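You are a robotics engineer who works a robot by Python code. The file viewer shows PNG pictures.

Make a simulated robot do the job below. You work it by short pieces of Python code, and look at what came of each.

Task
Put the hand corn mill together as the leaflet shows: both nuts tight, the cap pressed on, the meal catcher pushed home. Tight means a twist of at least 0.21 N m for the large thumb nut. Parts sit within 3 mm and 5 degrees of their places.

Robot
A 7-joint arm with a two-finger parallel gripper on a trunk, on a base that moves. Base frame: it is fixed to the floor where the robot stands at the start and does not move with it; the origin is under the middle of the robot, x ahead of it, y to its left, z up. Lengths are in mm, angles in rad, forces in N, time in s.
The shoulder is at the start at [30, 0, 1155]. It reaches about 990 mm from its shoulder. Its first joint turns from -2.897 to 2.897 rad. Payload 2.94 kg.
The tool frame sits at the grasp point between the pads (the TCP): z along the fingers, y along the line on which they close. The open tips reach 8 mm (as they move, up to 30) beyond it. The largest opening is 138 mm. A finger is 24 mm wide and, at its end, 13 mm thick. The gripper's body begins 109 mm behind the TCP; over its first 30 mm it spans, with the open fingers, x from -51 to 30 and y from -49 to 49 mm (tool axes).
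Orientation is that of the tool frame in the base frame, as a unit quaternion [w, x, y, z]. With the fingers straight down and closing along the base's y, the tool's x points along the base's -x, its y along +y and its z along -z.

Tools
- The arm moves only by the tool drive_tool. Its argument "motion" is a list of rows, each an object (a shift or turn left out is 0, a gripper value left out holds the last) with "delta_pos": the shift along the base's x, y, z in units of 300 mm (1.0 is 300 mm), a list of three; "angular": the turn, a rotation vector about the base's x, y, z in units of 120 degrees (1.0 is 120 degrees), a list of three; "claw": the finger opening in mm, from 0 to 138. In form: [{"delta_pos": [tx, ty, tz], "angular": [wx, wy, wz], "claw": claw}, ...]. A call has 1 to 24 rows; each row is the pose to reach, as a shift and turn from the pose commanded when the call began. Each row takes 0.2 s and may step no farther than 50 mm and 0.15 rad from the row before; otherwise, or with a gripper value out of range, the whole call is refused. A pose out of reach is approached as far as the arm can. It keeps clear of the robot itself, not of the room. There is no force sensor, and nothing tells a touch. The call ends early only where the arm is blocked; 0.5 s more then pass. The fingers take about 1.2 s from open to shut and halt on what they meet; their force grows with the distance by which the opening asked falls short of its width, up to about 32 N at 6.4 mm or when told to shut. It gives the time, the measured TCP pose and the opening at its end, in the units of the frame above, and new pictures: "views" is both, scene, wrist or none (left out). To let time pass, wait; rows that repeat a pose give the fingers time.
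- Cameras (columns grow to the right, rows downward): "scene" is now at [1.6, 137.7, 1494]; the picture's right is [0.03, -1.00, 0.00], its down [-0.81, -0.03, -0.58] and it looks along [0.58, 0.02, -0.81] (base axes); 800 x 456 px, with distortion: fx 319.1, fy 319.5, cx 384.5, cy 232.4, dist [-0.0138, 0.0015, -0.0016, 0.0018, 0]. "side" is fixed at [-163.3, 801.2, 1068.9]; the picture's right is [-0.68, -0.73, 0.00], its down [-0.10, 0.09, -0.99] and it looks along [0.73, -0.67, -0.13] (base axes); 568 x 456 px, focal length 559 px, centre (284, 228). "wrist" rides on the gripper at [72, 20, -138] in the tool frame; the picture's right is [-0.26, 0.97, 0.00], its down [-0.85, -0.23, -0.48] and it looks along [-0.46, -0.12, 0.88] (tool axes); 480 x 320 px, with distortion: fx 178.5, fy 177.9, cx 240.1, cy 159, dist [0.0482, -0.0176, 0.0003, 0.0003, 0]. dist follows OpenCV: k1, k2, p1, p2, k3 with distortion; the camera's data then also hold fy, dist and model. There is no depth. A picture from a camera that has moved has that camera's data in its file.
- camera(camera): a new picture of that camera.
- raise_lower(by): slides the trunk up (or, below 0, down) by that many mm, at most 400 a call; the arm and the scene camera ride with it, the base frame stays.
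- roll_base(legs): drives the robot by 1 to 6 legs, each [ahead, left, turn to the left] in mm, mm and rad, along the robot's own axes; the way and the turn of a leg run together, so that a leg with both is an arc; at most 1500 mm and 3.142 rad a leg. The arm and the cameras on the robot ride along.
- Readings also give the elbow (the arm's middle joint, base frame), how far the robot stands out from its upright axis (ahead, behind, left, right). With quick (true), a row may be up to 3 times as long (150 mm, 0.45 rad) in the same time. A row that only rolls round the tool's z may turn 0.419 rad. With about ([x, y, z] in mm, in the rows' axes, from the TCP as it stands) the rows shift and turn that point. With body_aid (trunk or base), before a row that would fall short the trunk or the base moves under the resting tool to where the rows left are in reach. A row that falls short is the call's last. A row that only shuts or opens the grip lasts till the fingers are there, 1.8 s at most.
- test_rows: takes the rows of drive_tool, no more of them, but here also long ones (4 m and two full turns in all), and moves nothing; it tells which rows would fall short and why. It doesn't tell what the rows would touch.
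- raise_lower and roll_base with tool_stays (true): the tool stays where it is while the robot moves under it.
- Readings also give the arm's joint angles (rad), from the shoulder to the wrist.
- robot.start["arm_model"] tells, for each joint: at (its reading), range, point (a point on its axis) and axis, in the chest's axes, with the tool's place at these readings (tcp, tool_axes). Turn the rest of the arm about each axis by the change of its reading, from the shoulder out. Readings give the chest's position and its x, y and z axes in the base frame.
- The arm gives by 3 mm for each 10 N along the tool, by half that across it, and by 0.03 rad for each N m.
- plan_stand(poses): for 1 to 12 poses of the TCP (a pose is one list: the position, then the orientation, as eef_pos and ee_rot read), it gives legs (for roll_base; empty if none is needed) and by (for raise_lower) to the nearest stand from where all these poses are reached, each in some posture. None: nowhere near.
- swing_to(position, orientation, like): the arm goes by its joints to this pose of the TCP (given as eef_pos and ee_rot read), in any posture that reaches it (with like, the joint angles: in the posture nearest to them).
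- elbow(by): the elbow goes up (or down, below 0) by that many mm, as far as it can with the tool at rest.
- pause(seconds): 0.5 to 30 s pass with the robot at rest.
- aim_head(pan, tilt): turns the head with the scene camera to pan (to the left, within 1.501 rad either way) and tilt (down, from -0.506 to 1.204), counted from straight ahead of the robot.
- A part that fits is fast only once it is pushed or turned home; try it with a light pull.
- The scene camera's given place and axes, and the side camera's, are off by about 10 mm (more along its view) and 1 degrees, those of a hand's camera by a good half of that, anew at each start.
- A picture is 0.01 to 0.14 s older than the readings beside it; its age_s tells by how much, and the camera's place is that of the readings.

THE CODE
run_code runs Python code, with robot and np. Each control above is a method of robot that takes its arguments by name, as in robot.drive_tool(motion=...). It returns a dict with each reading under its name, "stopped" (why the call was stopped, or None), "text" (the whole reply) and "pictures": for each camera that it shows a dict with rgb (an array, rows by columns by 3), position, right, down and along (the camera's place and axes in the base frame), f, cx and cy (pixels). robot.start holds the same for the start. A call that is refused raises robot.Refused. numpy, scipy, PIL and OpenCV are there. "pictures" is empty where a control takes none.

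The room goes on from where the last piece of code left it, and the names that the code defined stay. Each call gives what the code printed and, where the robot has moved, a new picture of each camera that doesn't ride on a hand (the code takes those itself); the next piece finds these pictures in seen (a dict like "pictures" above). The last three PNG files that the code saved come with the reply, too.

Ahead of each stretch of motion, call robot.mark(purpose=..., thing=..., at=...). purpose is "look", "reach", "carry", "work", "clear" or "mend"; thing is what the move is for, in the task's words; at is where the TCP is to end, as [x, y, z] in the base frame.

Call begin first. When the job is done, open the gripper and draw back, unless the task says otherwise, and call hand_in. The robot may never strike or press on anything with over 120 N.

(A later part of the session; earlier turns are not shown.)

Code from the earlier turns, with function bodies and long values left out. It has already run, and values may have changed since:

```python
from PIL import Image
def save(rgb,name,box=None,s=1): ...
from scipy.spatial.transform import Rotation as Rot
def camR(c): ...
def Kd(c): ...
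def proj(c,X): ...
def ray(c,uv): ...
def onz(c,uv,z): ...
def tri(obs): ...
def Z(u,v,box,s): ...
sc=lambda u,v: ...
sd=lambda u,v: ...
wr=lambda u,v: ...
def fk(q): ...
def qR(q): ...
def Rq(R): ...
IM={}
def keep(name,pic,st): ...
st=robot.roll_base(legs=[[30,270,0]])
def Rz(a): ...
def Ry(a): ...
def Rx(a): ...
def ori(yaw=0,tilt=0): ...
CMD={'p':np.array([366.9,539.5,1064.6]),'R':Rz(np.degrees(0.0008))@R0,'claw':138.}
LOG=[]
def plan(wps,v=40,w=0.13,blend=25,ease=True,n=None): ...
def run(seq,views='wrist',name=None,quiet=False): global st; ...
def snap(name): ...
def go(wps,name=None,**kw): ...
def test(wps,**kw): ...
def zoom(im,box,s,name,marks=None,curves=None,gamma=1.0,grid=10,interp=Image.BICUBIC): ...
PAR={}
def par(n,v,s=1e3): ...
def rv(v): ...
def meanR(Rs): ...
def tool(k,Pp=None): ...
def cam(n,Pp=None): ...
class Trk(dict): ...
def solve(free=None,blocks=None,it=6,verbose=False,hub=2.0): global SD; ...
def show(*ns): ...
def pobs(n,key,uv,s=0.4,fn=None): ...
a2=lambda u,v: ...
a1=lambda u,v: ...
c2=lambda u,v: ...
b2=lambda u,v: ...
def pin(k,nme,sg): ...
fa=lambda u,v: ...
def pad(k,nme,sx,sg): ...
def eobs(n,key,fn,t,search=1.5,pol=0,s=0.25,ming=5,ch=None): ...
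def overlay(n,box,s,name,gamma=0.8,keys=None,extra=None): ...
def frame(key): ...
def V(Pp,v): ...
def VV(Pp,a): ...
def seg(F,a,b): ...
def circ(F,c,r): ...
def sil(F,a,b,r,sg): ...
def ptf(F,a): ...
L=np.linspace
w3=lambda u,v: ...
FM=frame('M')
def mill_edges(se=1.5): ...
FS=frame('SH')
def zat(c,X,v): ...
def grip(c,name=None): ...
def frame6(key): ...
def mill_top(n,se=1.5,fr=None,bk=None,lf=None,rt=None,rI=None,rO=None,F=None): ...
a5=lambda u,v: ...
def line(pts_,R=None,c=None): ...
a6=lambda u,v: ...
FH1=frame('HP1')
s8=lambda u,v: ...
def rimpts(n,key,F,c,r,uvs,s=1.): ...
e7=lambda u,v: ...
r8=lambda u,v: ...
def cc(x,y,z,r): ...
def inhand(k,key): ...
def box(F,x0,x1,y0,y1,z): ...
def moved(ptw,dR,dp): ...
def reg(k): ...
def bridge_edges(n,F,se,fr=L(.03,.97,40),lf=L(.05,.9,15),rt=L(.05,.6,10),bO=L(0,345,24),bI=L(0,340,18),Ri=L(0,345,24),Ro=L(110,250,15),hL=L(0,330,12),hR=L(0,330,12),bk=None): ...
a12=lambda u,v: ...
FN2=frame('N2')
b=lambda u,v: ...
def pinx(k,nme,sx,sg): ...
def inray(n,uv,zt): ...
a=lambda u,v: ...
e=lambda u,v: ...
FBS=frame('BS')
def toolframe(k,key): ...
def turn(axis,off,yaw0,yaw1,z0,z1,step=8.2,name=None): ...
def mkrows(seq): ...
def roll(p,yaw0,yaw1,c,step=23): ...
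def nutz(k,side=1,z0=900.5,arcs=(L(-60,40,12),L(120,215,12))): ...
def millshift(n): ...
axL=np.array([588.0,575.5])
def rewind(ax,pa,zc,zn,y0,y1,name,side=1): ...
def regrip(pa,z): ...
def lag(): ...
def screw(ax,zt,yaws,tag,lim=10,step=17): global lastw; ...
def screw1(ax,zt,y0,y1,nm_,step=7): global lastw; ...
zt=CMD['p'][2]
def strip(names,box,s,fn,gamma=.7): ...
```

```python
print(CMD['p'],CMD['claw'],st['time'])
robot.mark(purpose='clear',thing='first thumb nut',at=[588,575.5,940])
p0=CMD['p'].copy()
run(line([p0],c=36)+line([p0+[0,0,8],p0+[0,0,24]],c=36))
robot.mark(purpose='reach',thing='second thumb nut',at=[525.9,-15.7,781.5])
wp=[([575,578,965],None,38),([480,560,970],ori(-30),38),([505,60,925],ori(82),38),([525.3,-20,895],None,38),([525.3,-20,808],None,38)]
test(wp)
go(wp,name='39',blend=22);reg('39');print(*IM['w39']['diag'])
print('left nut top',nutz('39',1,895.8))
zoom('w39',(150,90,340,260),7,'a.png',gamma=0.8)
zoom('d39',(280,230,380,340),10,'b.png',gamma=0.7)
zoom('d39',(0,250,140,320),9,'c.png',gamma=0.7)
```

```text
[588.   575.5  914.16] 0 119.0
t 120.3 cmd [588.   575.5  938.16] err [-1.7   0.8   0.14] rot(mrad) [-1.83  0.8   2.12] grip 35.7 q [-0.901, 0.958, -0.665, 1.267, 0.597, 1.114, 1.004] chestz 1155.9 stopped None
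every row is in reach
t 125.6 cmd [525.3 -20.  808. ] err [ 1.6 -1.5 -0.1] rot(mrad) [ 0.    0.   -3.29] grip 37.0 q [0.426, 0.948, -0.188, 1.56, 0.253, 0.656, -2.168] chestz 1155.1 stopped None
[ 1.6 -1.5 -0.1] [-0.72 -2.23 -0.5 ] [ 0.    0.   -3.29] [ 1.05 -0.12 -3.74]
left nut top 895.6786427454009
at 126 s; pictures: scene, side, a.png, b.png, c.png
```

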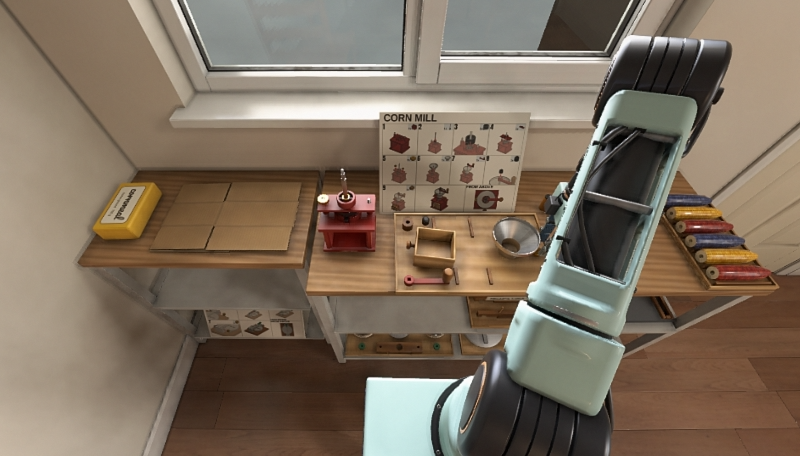

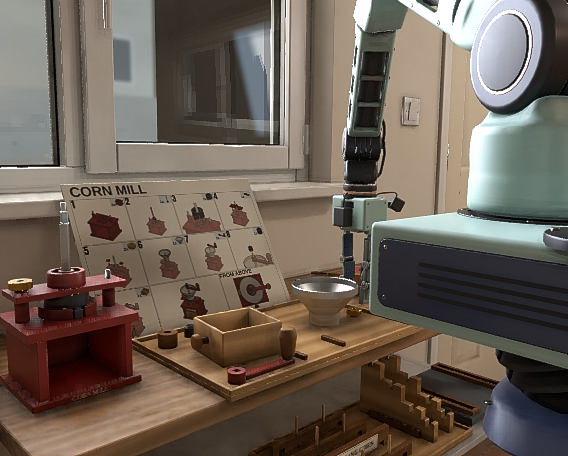

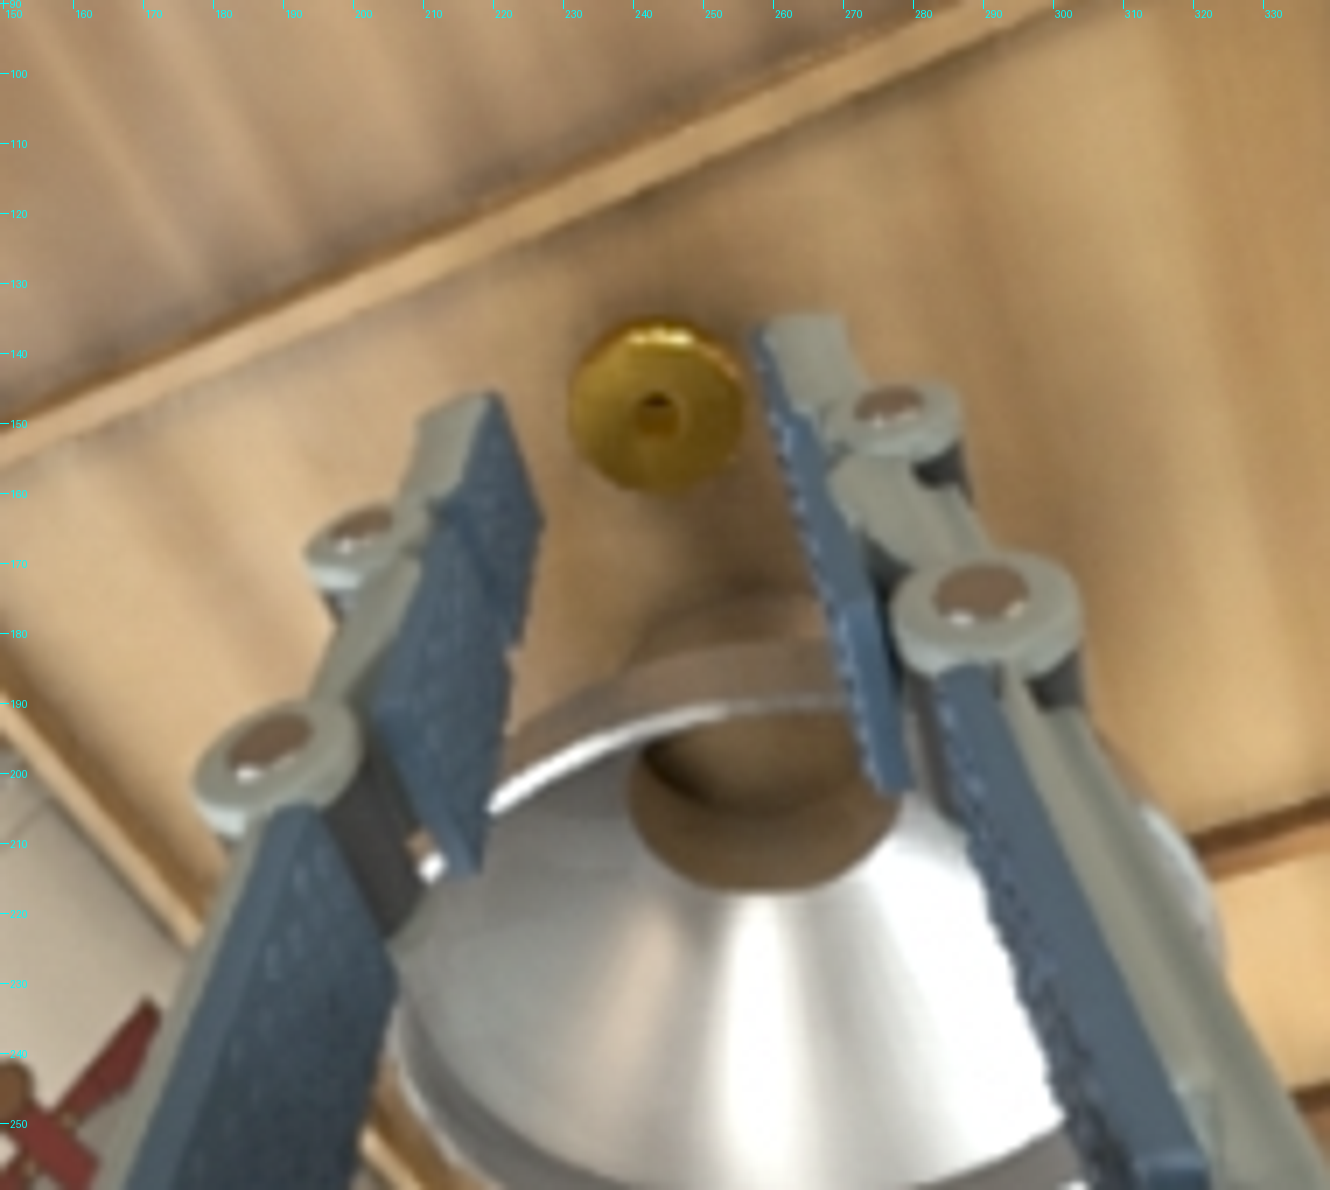

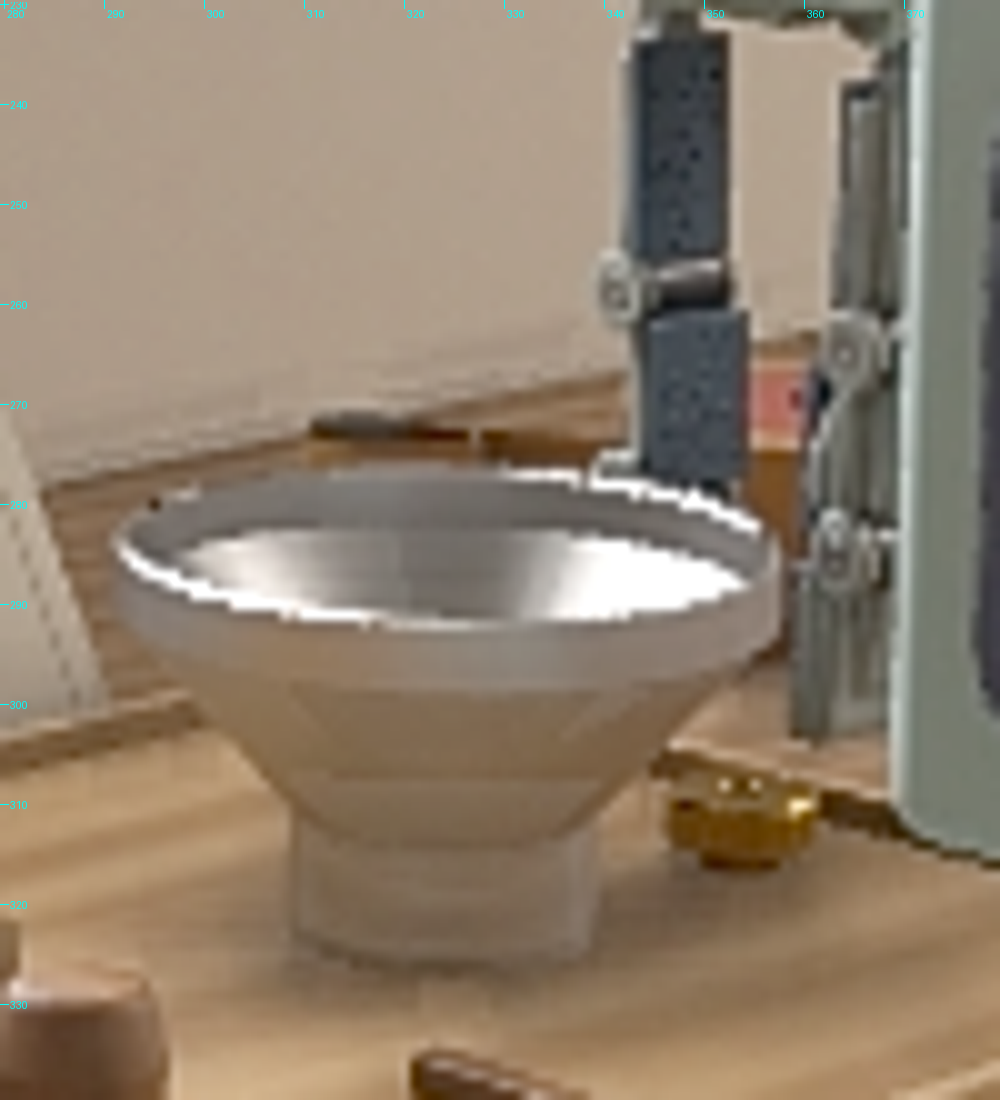

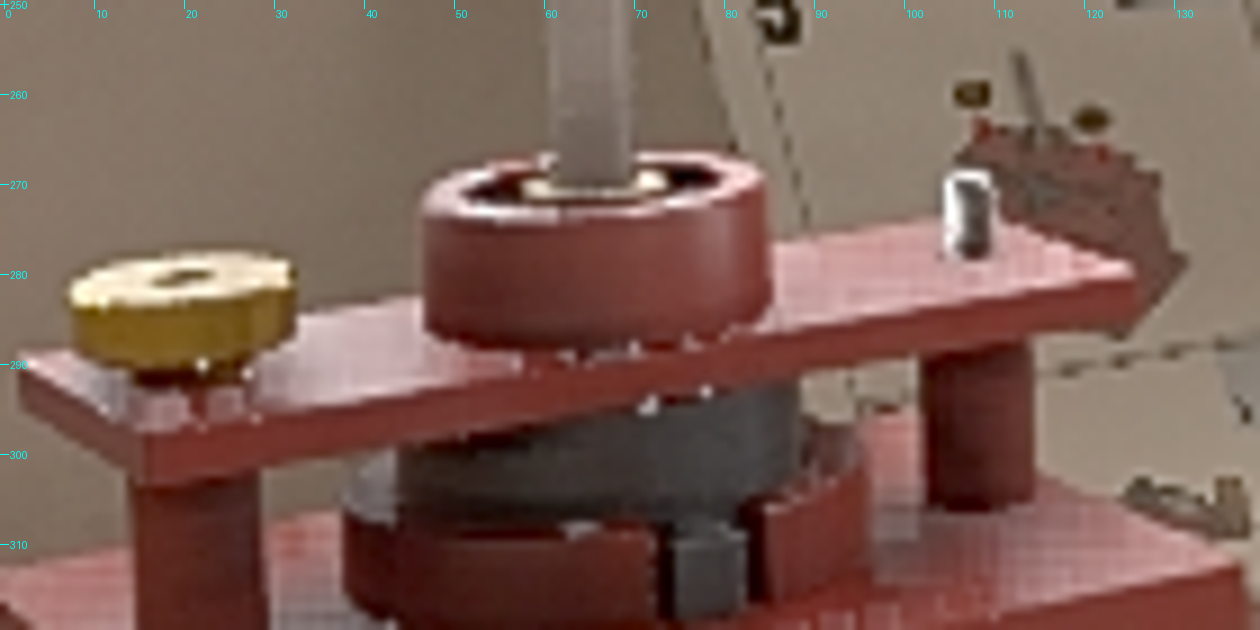

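```python
a=lambda u,v:Z(u,v,(150,90),7)
pobs('w39','nut2',a(658,417),.3)
solve(it=2,free=['T39','nut2','N2'])
for se in(2,1.2):
    eobs('w39','n2',circ(FN2,(0,0,-1),'nRo'),np.r_[L(-10,170,20)],search=se)
    eobs('w39','hrim',circ(FH1,(0,0,0),'hO'),np.r_[L(-20,25,12),L(150,185,8)],search=se,s=.5)
    solve(it=3)
show('N2','HP1','T39');p,R=tool('39');print(p,'nut in tool',R.T@(PAR['N2'][:3]-p),inray('w39',a(658,417),p[2]-762.3),'hopper in tool',R.T@(PAR['HP1'][:3]-p))
overlay('w39',(190,120,340,270),8,'a.png',extra=[cc(*PAR['N2'][:3],4.4),cc(*PAR['HP1'][:3],62)])
```

```text
N2 [526.38 -15.72 762.03   0.  ] +- [0.4  0.37 0.66 0.01]
HP1 [536.58  63.42 819.85  -0.  ] +- [0.39 0.38 0.67 0.01]
T39 [ 0.04 -0.4   0.07  0.09  0.14 -0.44] +- [0.38 0.48 0.49 1.29 1.29 1.28]
[525.82 -22.01 807.82] nut in tool [-6.28  0.34 45.8 ] [-6.23  0.83 45.52] hopper in tool [-86.1    1.57 -11.96]
at 126 s; pictures: a.png
```

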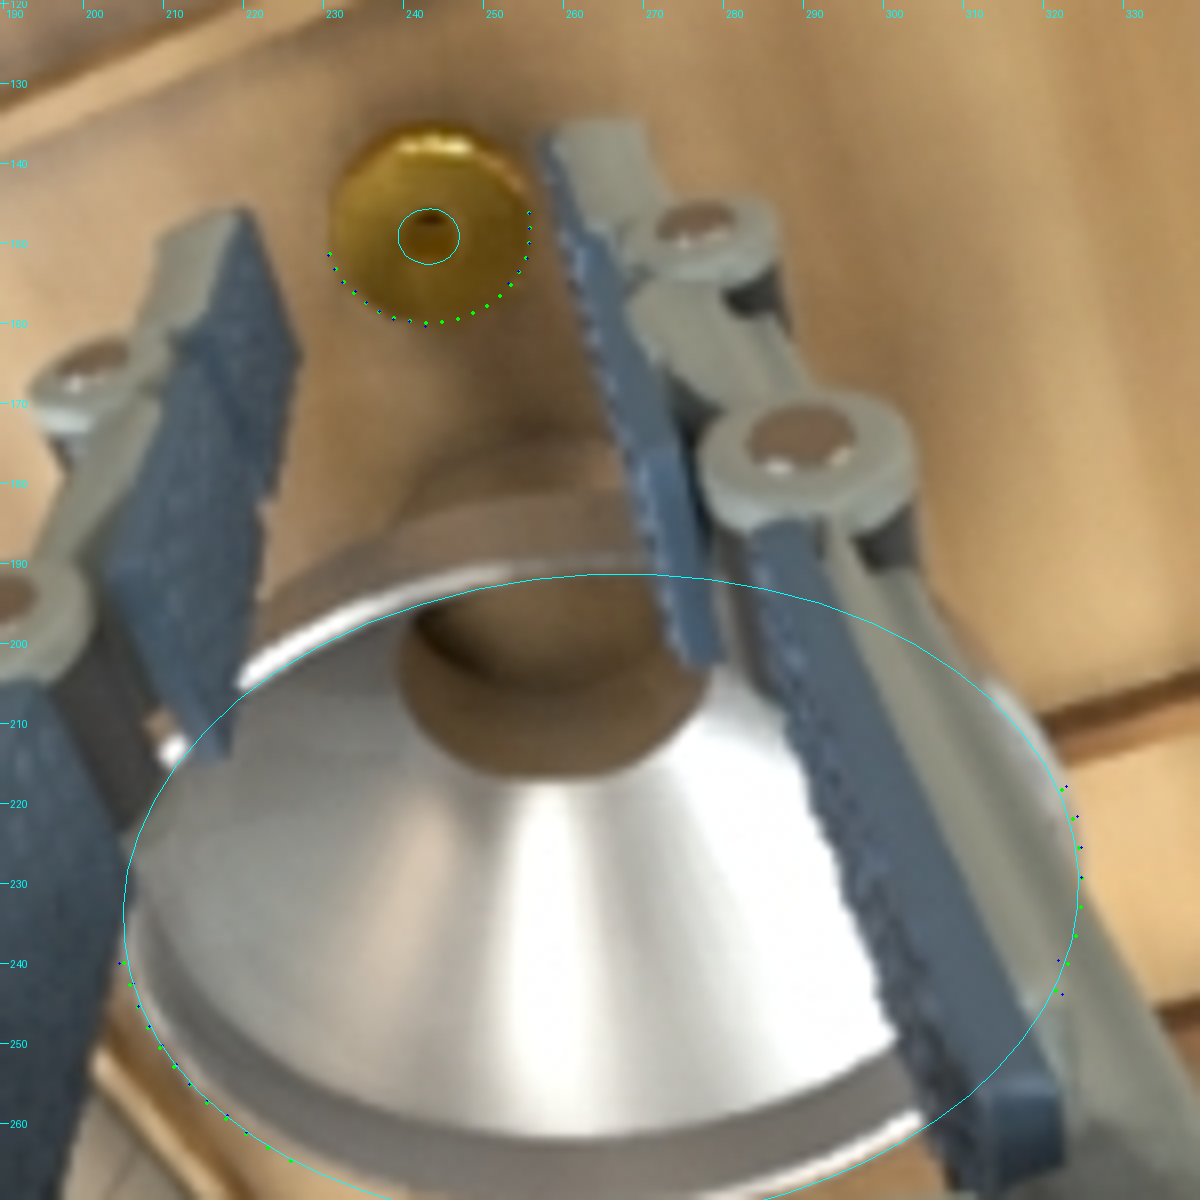

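```python
x,y=525.9,-15.2
run(line([(x,y-1,803),(x,y,794),(x,y,785),(x,y,781)],c=38),name='40');reg('40');print(*IM['w40']['diag'])
zoom('w40',(205,115,285,185),14,'a.png',gamma=0.8)
p,R=tool('40');print(p,R.T@(PAR['N2'][:3]-p))
```

```text
t 126.7 cmd [525.9 -15.2 781. ] err [ 0.1 -0.3  0.2] rot(mrad) [ 1.31 -1.51 -3.29] grip 37.0 q [0.407, 0.998, -0.195, 1.557, 0.291, 0.613, -2.183] chestz 1153.6 stopped None
[ 0.1 -0.3  0.2] [ 0.09  0.25 -0.26] [ 1.31 -1.51 -3.29] [-1.06 -1.68 -2.3 ]
[525.98 -15.24 780.99] [ 0.41 -0.43 18.96]
at 127 s; pictures: scene, side, a.png
```

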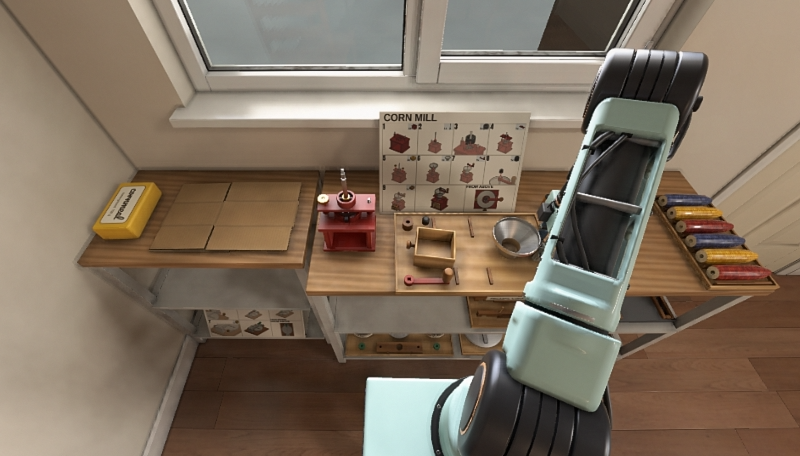

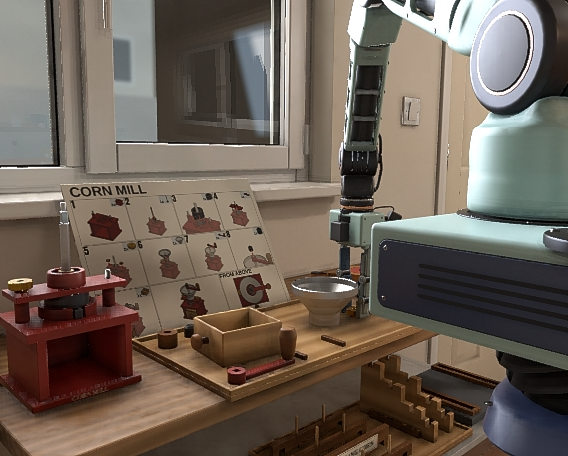

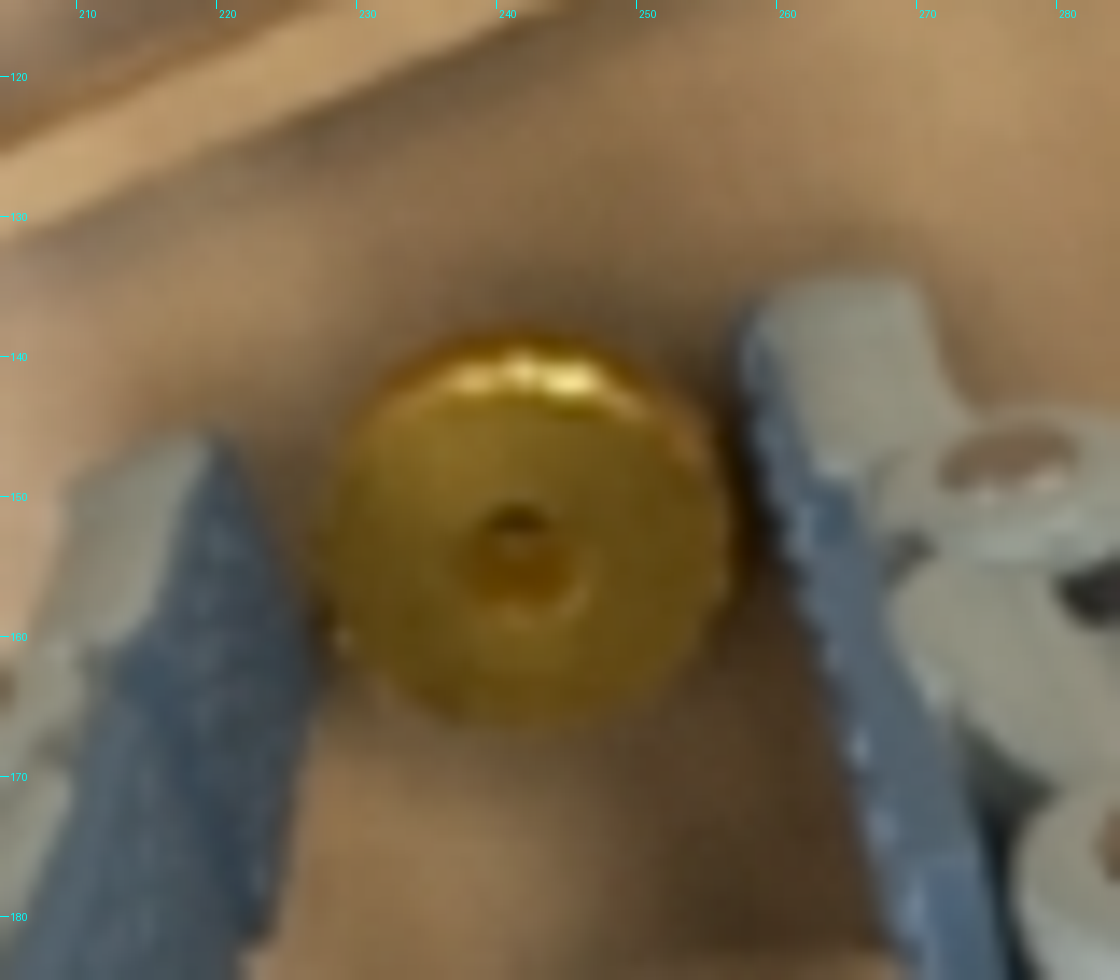

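```python
print(inray('w40',Z(523,560,(205,115),14),19))
run(line([(525.9,-15.8,781)],c=32)+line([(525.9,-15.8,781)],c=0),views='none')
assert 27<st['gripper_width']<32
sR=FM(PAR,[[0,-60,53]])[0]
robot.mark(purpose='carry',thing='second thumb nut',at=[*sR[:2],920])
p0=CMD['p'].copy()
seq=line([p0+[0,-1,8],p0+[-1,-8,30]])
CMD['p']=seq[-1][0].copy()
seq+=plan([(p0+[-1,-10,125],None,None),([585,400,965],ori(178),None),([sR[0]-.3,sR[1],960],None,None),([sR[0]-.3,sR[1],936],None,None)],blend=25)
CMD['p']=p0
print(len(seq),robot.test_rows(motion=mkrows(seq[:24]))['text'])
run(seq,name='41');reg('41');print(*IM['w41']['diag']);print([l for l in st['text'].split('\n') if 'allow' in l])
zoom('w41',(140,60,340,220),7,'a.png',gamma=0.8)
zoom('d41',(70,220,150,300),14,'b.png',gamma=0.7)
```

```text
[ 0.57  0.42 19.  ]
t 127.7 cmd [525.9 -15.8 781. ] err [-0.7 -0.2  0.6] rot(mrad) [-1.51 -1.31 -3.29] grip 29.5 q [0.41, 1.0, -0.195, 1.555, 0.29, 0.614, -2.185] chestz 1153.6 stopped None
21 every row is in reach
t 132.4 cmd [590.09 455.47 936.  ] err [ 2.51 -2.07 -0.4 ] rot(mrad) [ 2.   -0.03 -7.09] grip 29.5 q [-0.222, 0.744, 0.173, 1.506, -0.147, 0.902, -2.662] chestz 1155.4 stopped None
[ 2.51 -2.07 -0.4 ] [ 1.21 -1.68 -1.16] [ 2.   -0.03 -7.09] [ 3.35 -1.93 -8.24]
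["joints allow a turn about the tool's z of: [6.283, -0.873]"]
at 132 s; pictures: scene, side, a.png, b.png
```

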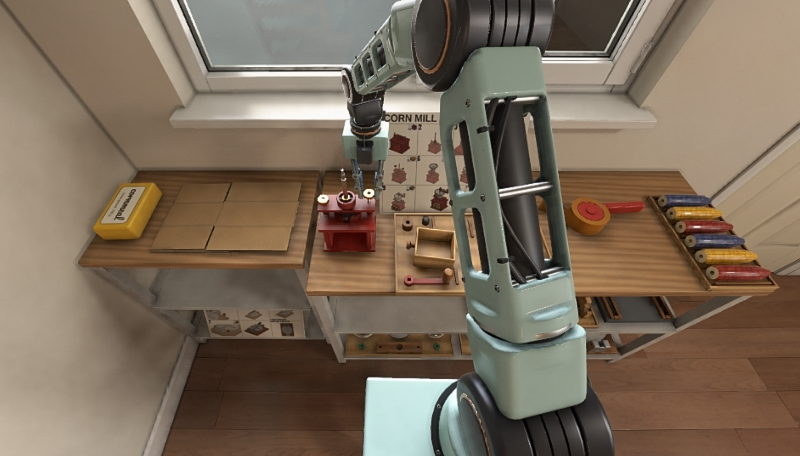

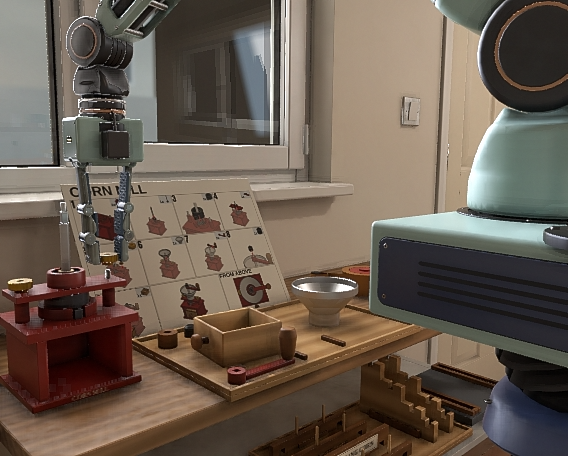

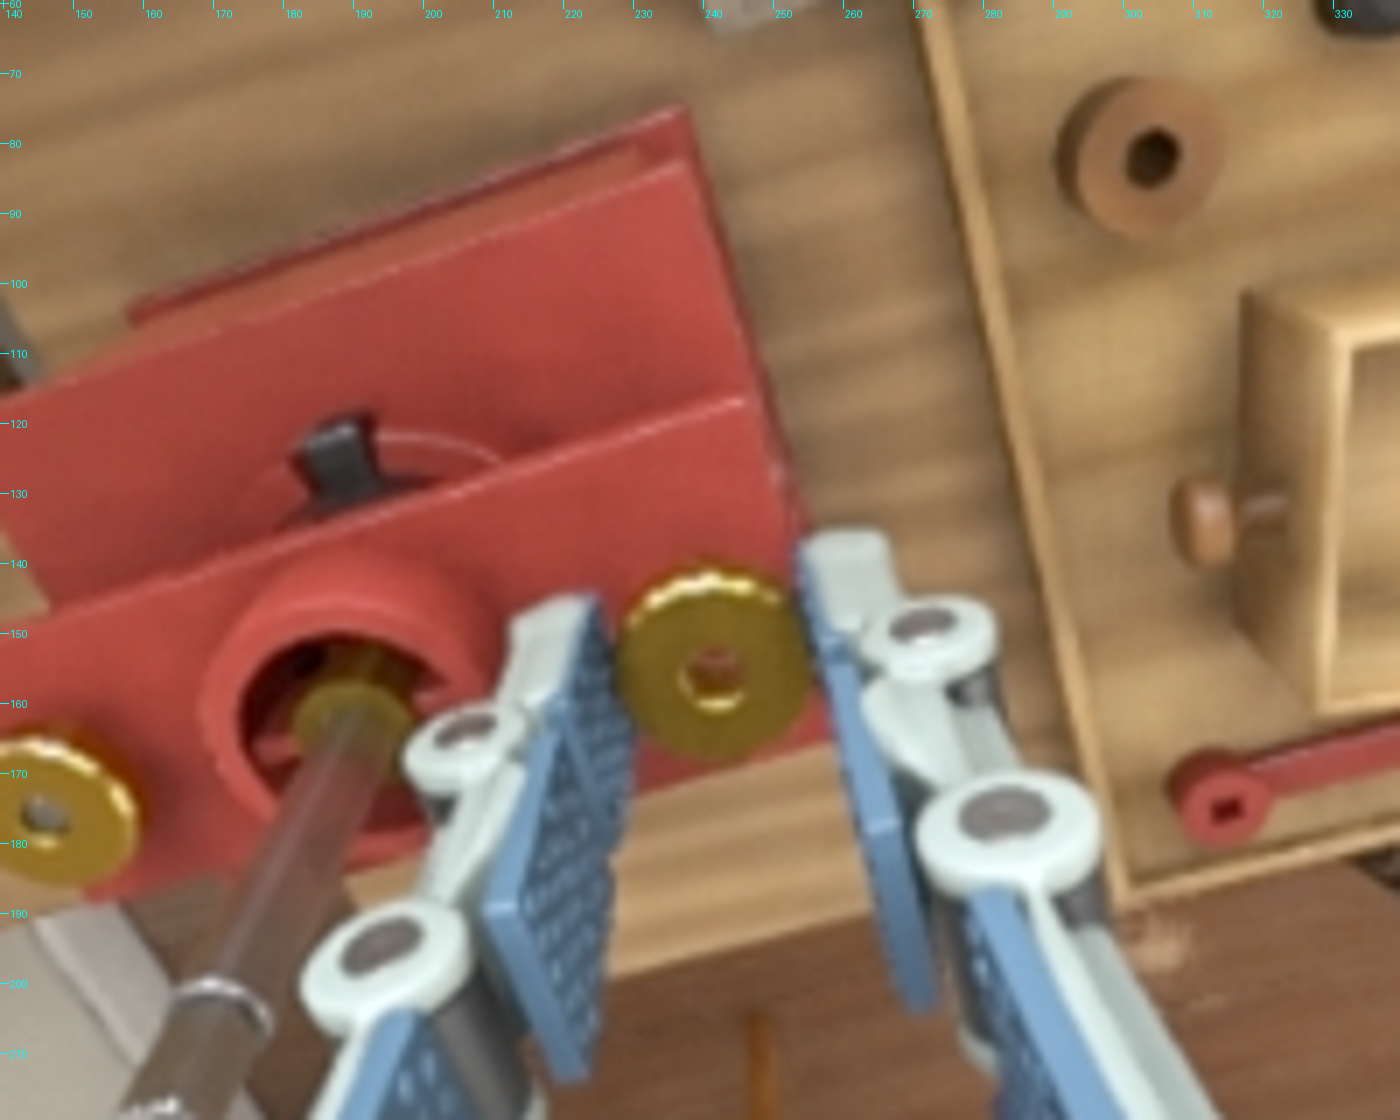

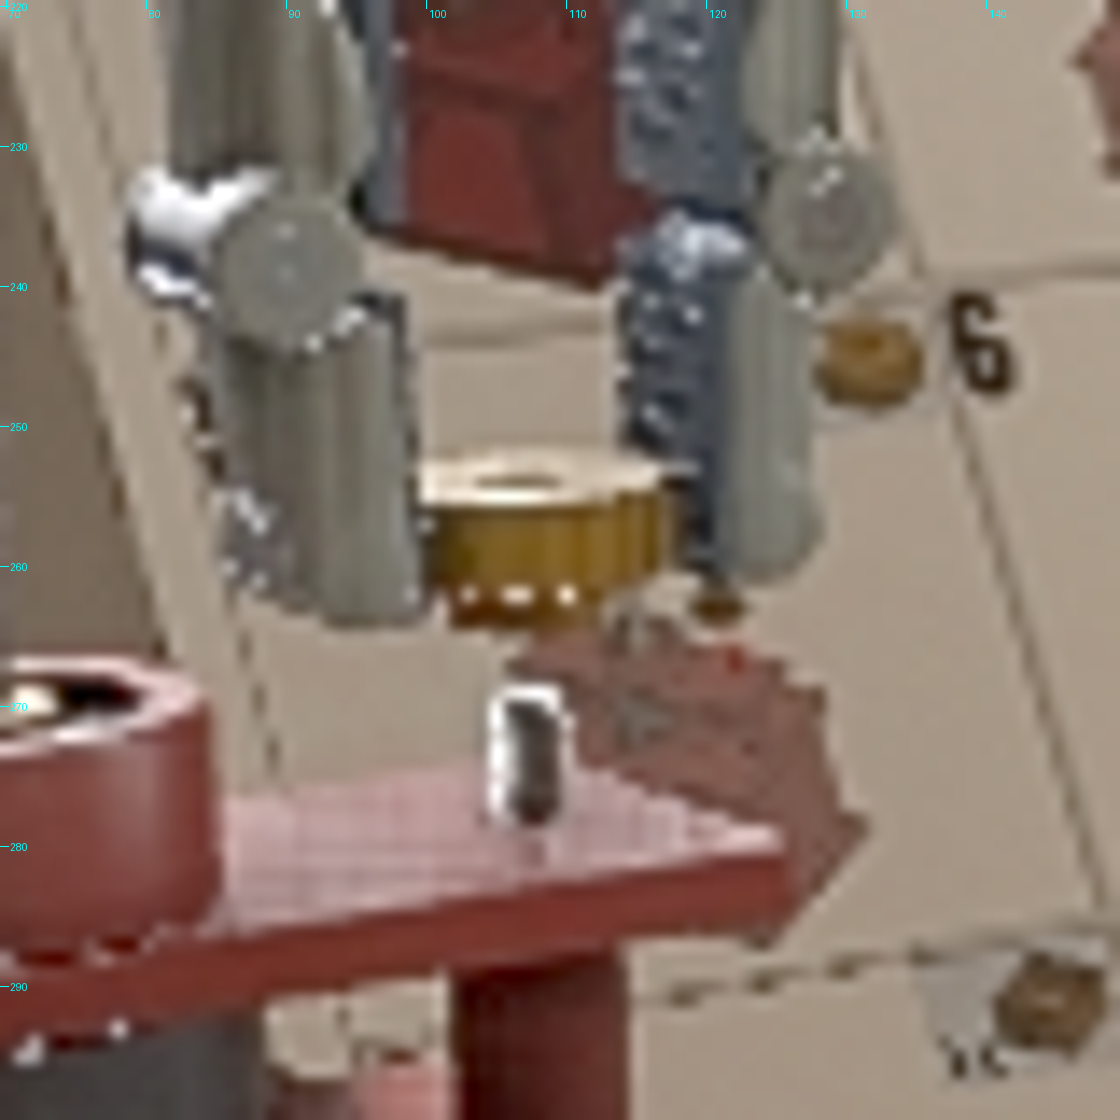

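```python
a=lambda u,v:Z(u,v,(140,60),7);e=lambda u,v:Z(u,v,(70,220),14)
par('NH2',[0.3,0,19],np.array([2,.3,1.5]));FNH2=toolframe('41','NH2')
pobs('w41','nh',a(715,676),.3,ptf(FNH2,(0,0,0)));pobs('d41','nh',e(520,481),.3,ptf(FNH2,(0,0,0)))
pobs('w41','topBR',a(686,160),.4);pobs('w41','crankhole',a(1226,807),.4);pobs('w41','nL',a(45,817),.5,ptf(FM,(0,'pY',54.5)))
pobs('w41','holder',a(1153,158),.4,ptf(FS,(0,0,-154)));pobs('w41','brc',a(746,400),.4,ptf(FBS,('BX','-BY',0)))
for n,sx,ob in [('w41',1,[a(1006,812),a(922,625),a(381,947),a(466,729)]),('d41',-1,[None,e(828,219),None,e(289,271)])]:
    for (nme,sg),uv in zip([('pin1f',1),('pin2f',1),('pin1f',-1),('pin2f',-1)],ob):
        if uv is not None: pobs(n,nme+str(sg),uv,0.3,pinx(n[1:],nme,sx,sg))
solve(it=2)
for se in(2,1.2):
    bridge_edges('w41',FBS,se,fr=None,lf=None,rt=None,bO=None,bI=None,Ri=L(-30,110,14),Ro=None,hL=None,hR=None,bk=L(.03,.9,30))
    eobs('w41','nO',circ(FNH2,(0,0,-1),'nRo'),L(135,235,14),search=se)
    eobs('d41','nT',circ(FNH2,(0,0,-.5),'nR'),L(120,210,10),search=se,s=.35)
    solve(it=3)
solve(it=1,verbose=2.3);show('wm','M','NH2','T41');p,R=tool('41');print('tcp',p,'nut bottom',FNH2(PAR,[[0,0,-15]]),'stud',FM(PAR,[[0,-60,PAR['sZ'][0]]]))
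overlay('w41',(160,100,280,190),10,'a.png')
```

```text
('d17', 'b1') 2 rms 2.80 [ 3.93 -0.45]
('w41', 'brc') 2 rms 2.32 [-0.15 -3.28]
wm [-2.2  -4.84 -4.6  -3.71  0.06  6.74] +- [0.13 0.3  0.5  1.42 0.86 0.61]
M [589.28 515.42 840.71   1.06] +- [0.25 0.21 0.5  0.07]
NH2 [-0.55 -0.27 18.25] +- [0.28 0.16 0.56]
T41 [-0.73  1.01 -0.58 -0.21  0.7   0.59] +- [0.33 0.27 0.34 1.17 1.23 1.13]
tcp [591.05 454.82 934.77] nut bottom [[590.52 455.16 901.52]] stud [[590.39 455.43 893.4 ]]
at 132 s; pictures: a.png
```

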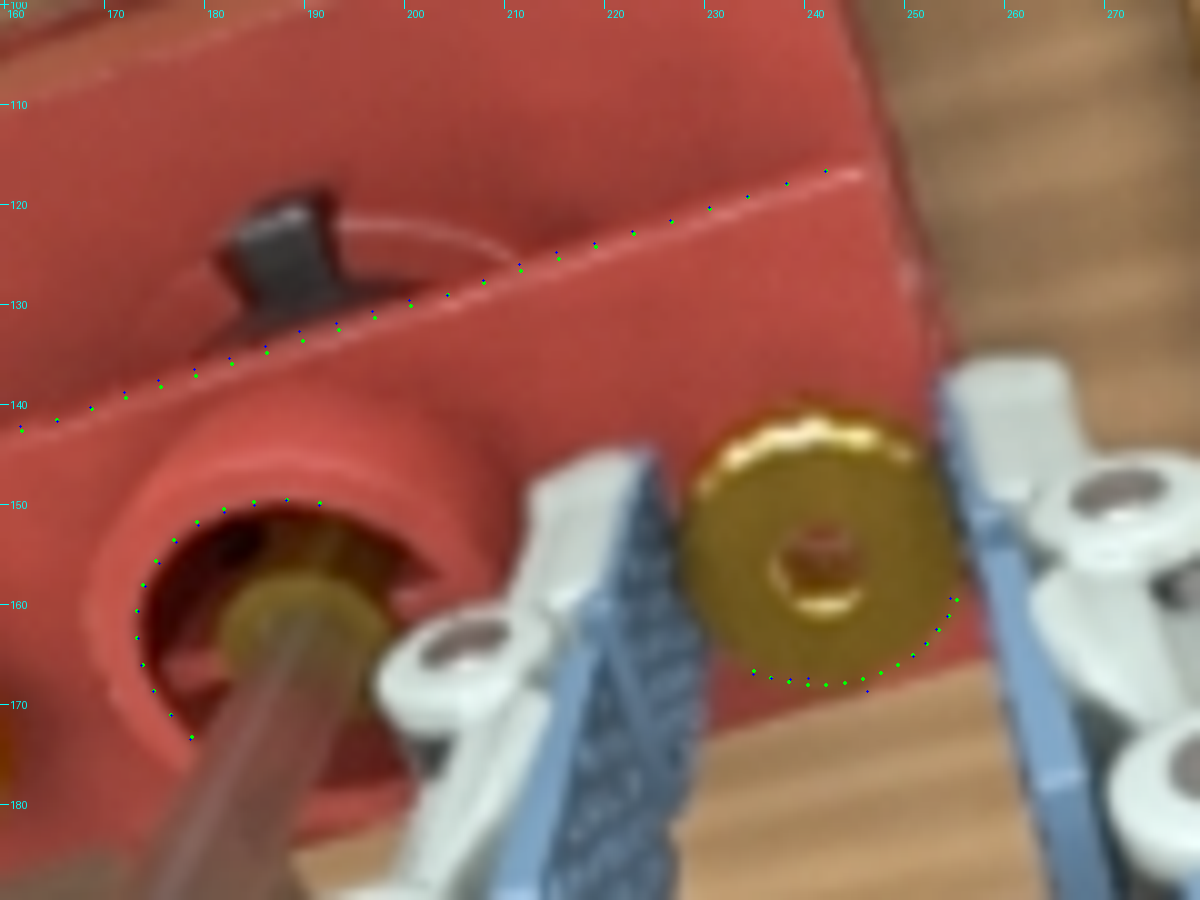

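```python
x,y=590.2,455.6
run(line([(x,y,z) for z in(932,929,926,923)]),views='none')
if st['eef_pos'][2]-923<1.8:
    run(line([(x,y,z) for z in(920,917.5,916)]),name='42');reg('42')
    zoom('d42',(80,240,140,300),16,'a.png',gamma=0.7)
    if 918<st['eef_pos'][2]<921.5:
        axR=np.array([590.3,455.5])
        robot.mark(purpose='work',thing='second thumb nut',at=[*axR,914])
        run(line([(*axR,916)])+roll((*axR,916),178,140,0,step=10)+roll((*axR,916),140,-165,0,step=17),name='43');reg('43');print(millshift('d43'))
        zoom('d43',(80,240,140,300),16,'b.png',gamma=0.7)
        zoom('w43',(205,115,285,185),14,'c.png',gamma=0.8)
```

```text
t 133.4 cmd [590.2 455.6 923. ] err [ 2.2  1.4 -1.4] rot(mrad) [ 2.   -0.03 -7.09] grip 29.5 q [-0.225, 0.763, 0.171, 1.513, -0.152, 0.878, -2.655] chestz 1155.4 stopped None
t 134.2 cmd [590.2 455.6 916. ] err [-0.4  0.5  4.1] rot(mrad) [ 2.   -0.03 -7.09] grip 29.5 q [-0.225, 0.771, 0.171, 1.511, -0.155, 0.873, -2.653] chestz 1154.9 stopped None
t 139.2 cmd [590.3 455.5 916. ] err [-0.1  0.4  2.1] rot(mrad) [1.98 0.26 1.06] grip 29.5 q [-0.981, 1.082, -1.079, 1.511, 1.009, 1.171, 2.588] chestz 1154.6 stopped None
[-0.09 -0.1   0.   -0.05]
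at 139 s; pictures: scene, side, a.png, b.png, c.png
```

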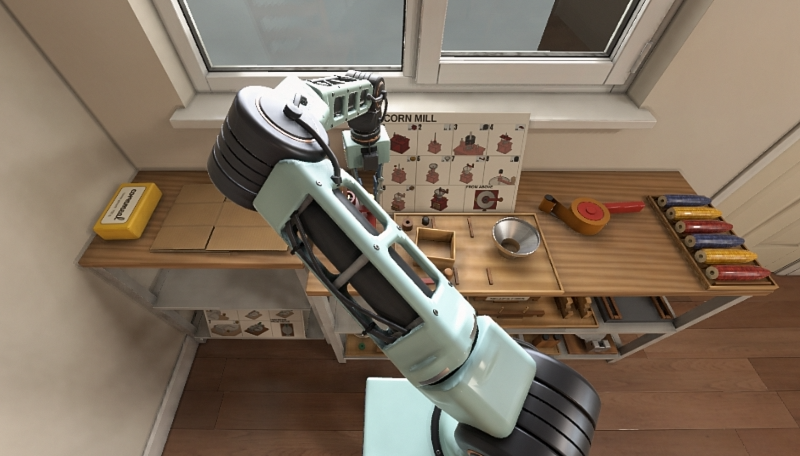

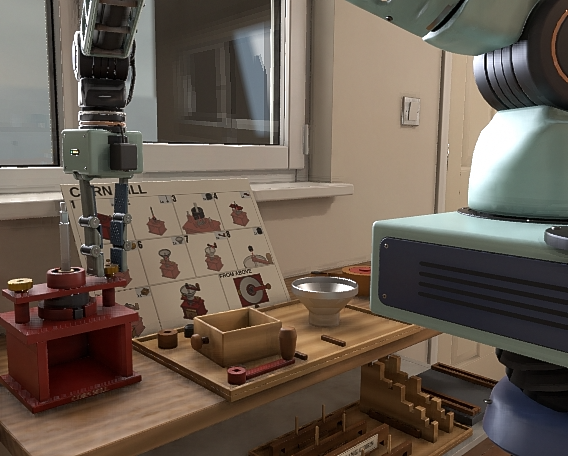

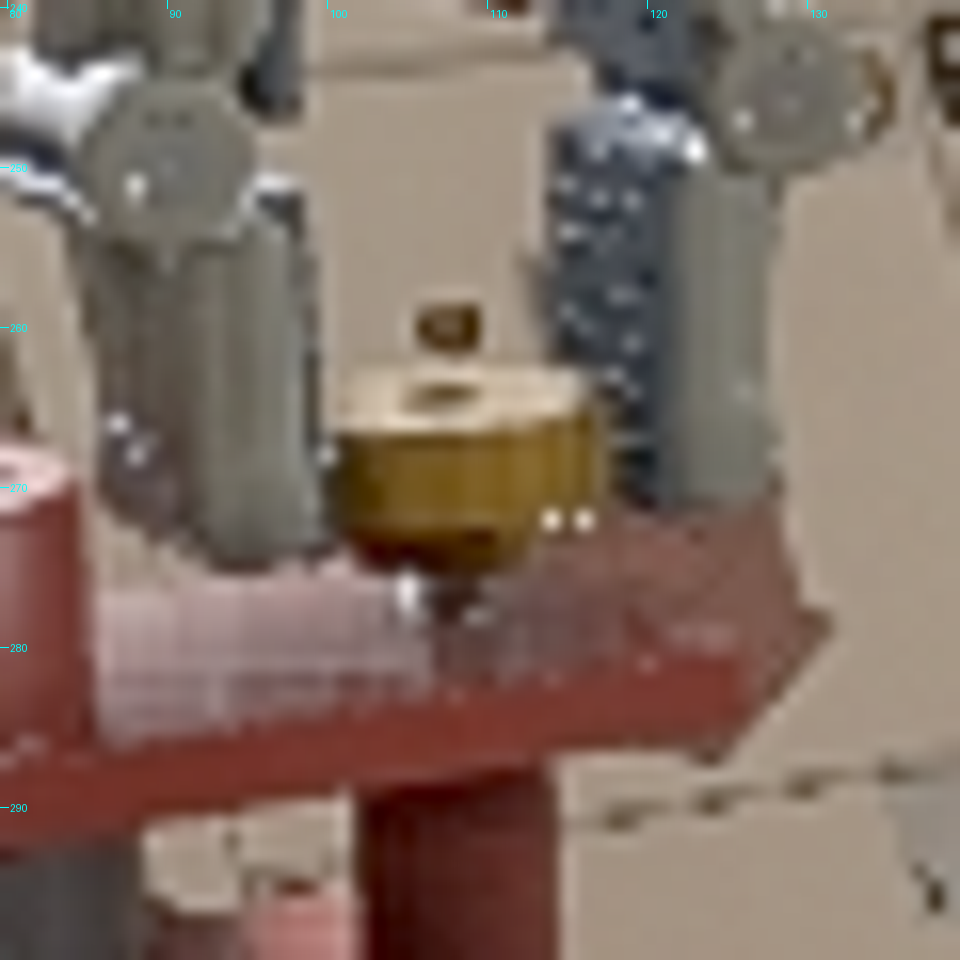

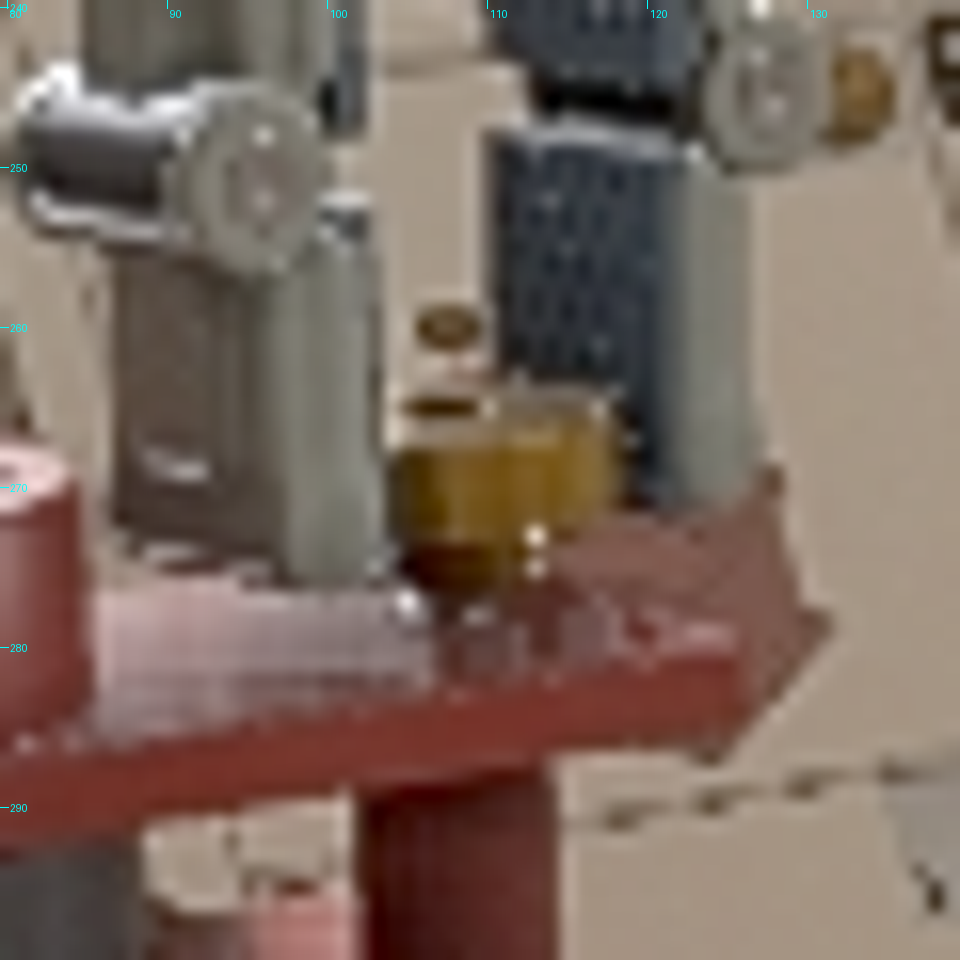

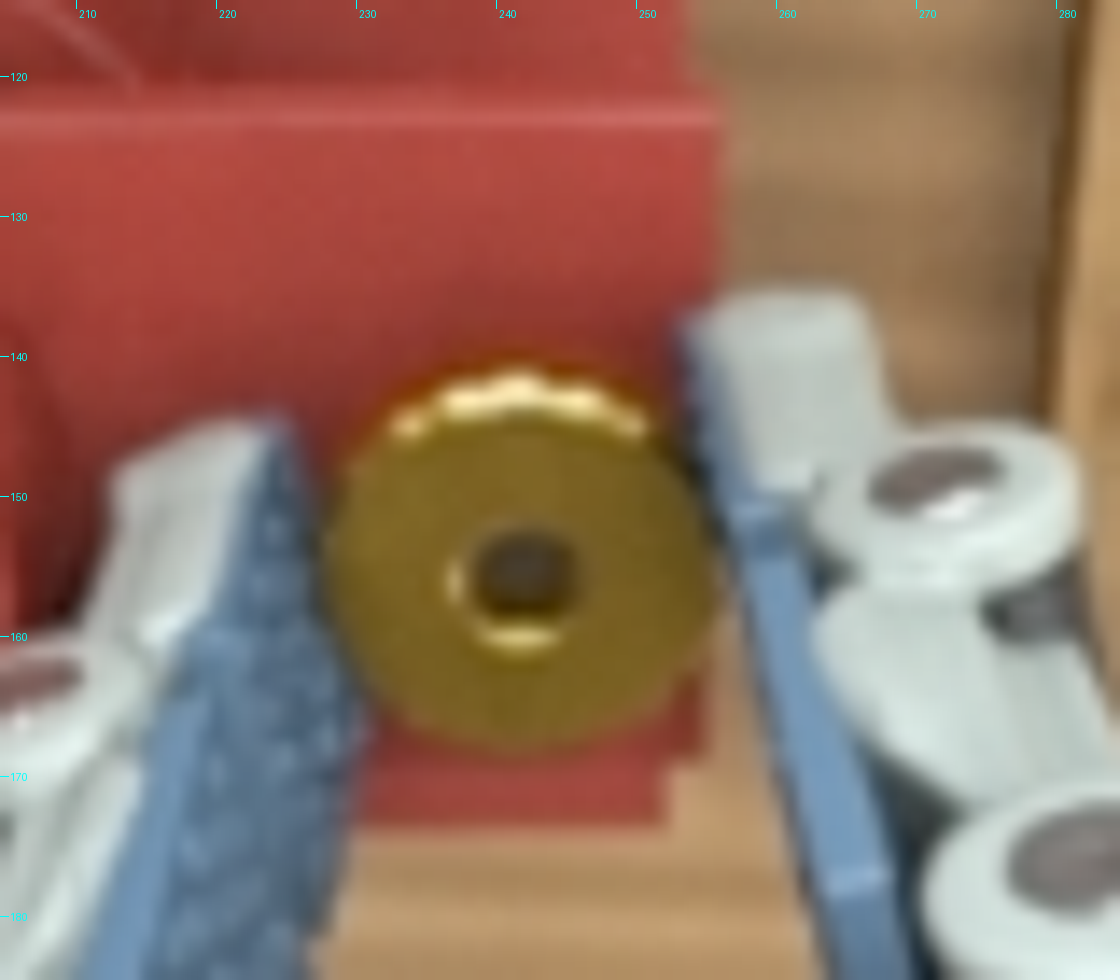

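```python
print([l for l in st['text'].split('\n') if 'allow' in l])
def nutzR(k,z0): return nutz(k,-1,z0,arcs=(L(100,205,16),))
def rewindR(y0,y1,name,zn):
    p0=CMD['p'].copy()
    seq=[(p0,CMD['R'].copy(),35)]+line([(*axR,p0[2]+8),(*axR,935)],c=35)+roll((*axR,935),y0,y1,35)
    run(seq,name=name);reg(name);z=nutzR(name,zn);print('nut top',z);return z
def regripR(z):
    run(line([(*paR,928),(*paR,z+2),(*paR,z)],c=35)+line([(*paR,z)],c=0),views='none')
print('start',nutzR('42',900.7))
paR=np.array([589.8,455.5])
z=rewindR(-165,200,'44',899.6)
print(robot.test_rows(motion=mkrows(roll((*axR,935),200,-188,35,step=19)))['text'])
regripR(918.3)
run(line([(*axR,917.2)])+roll((*axR,917.2),200,-188,0,step=18),name='45');print(millshift('d45'),[l for l in st['text'].split('\n') if 'allow' in l])
zoom('d44',(80,240,140,300),16,'a.png',gamma=0.7)
zoom('d45',(80,240,140,300),16,'b.png',gamma=0.7)
zoom('w45',(205,115,285,185),14,'c.png',gamma=0.8)
```

```text
["joints allow a turn about the tool's z of: [0.524, -6.283]"]
start 900.5336233173164
t 143.7 cmd [590.3 455.5 935. ] err [0.4 0.7 0.8] rot(mrad) [-1.97 -0.35  2.59] grip 34.8 q [-0.133, 0.764, 0.312, 1.503, -0.271, 0.92, -2.965] chestz 1155.2 stopped None
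nut top 899.2155193345833
every row is in reach
t 145.2 cmd [589.8 455.5 918.3] err [ 0.5  0.1 -0.6] rot(mrad) [-2.66  3.59 -3.31] grip 28.8 q [-0.075, 0.803, 0.4, 1.513, -0.368, 0.901, -2.896] chestz 1155.2 stopped None
t 150.4 cmd [590.3 455.5 917.2] err [-0.5  1.1 -0.6] rot(mrad) [ 2.28  3.85 -4.56] grip 28.8 q [-0.963, 1.059, -1.037, 1.513, 0.972, 1.145, 3.011] chestz 1154.9 stopped None
[-0.09 -0.13  0.01 -0.03] ["joints allow a turn about the tool's z of: [0.0, -6.283]"]
at 150 s; pictures: scene, side, a.png, b.png, c.png
```

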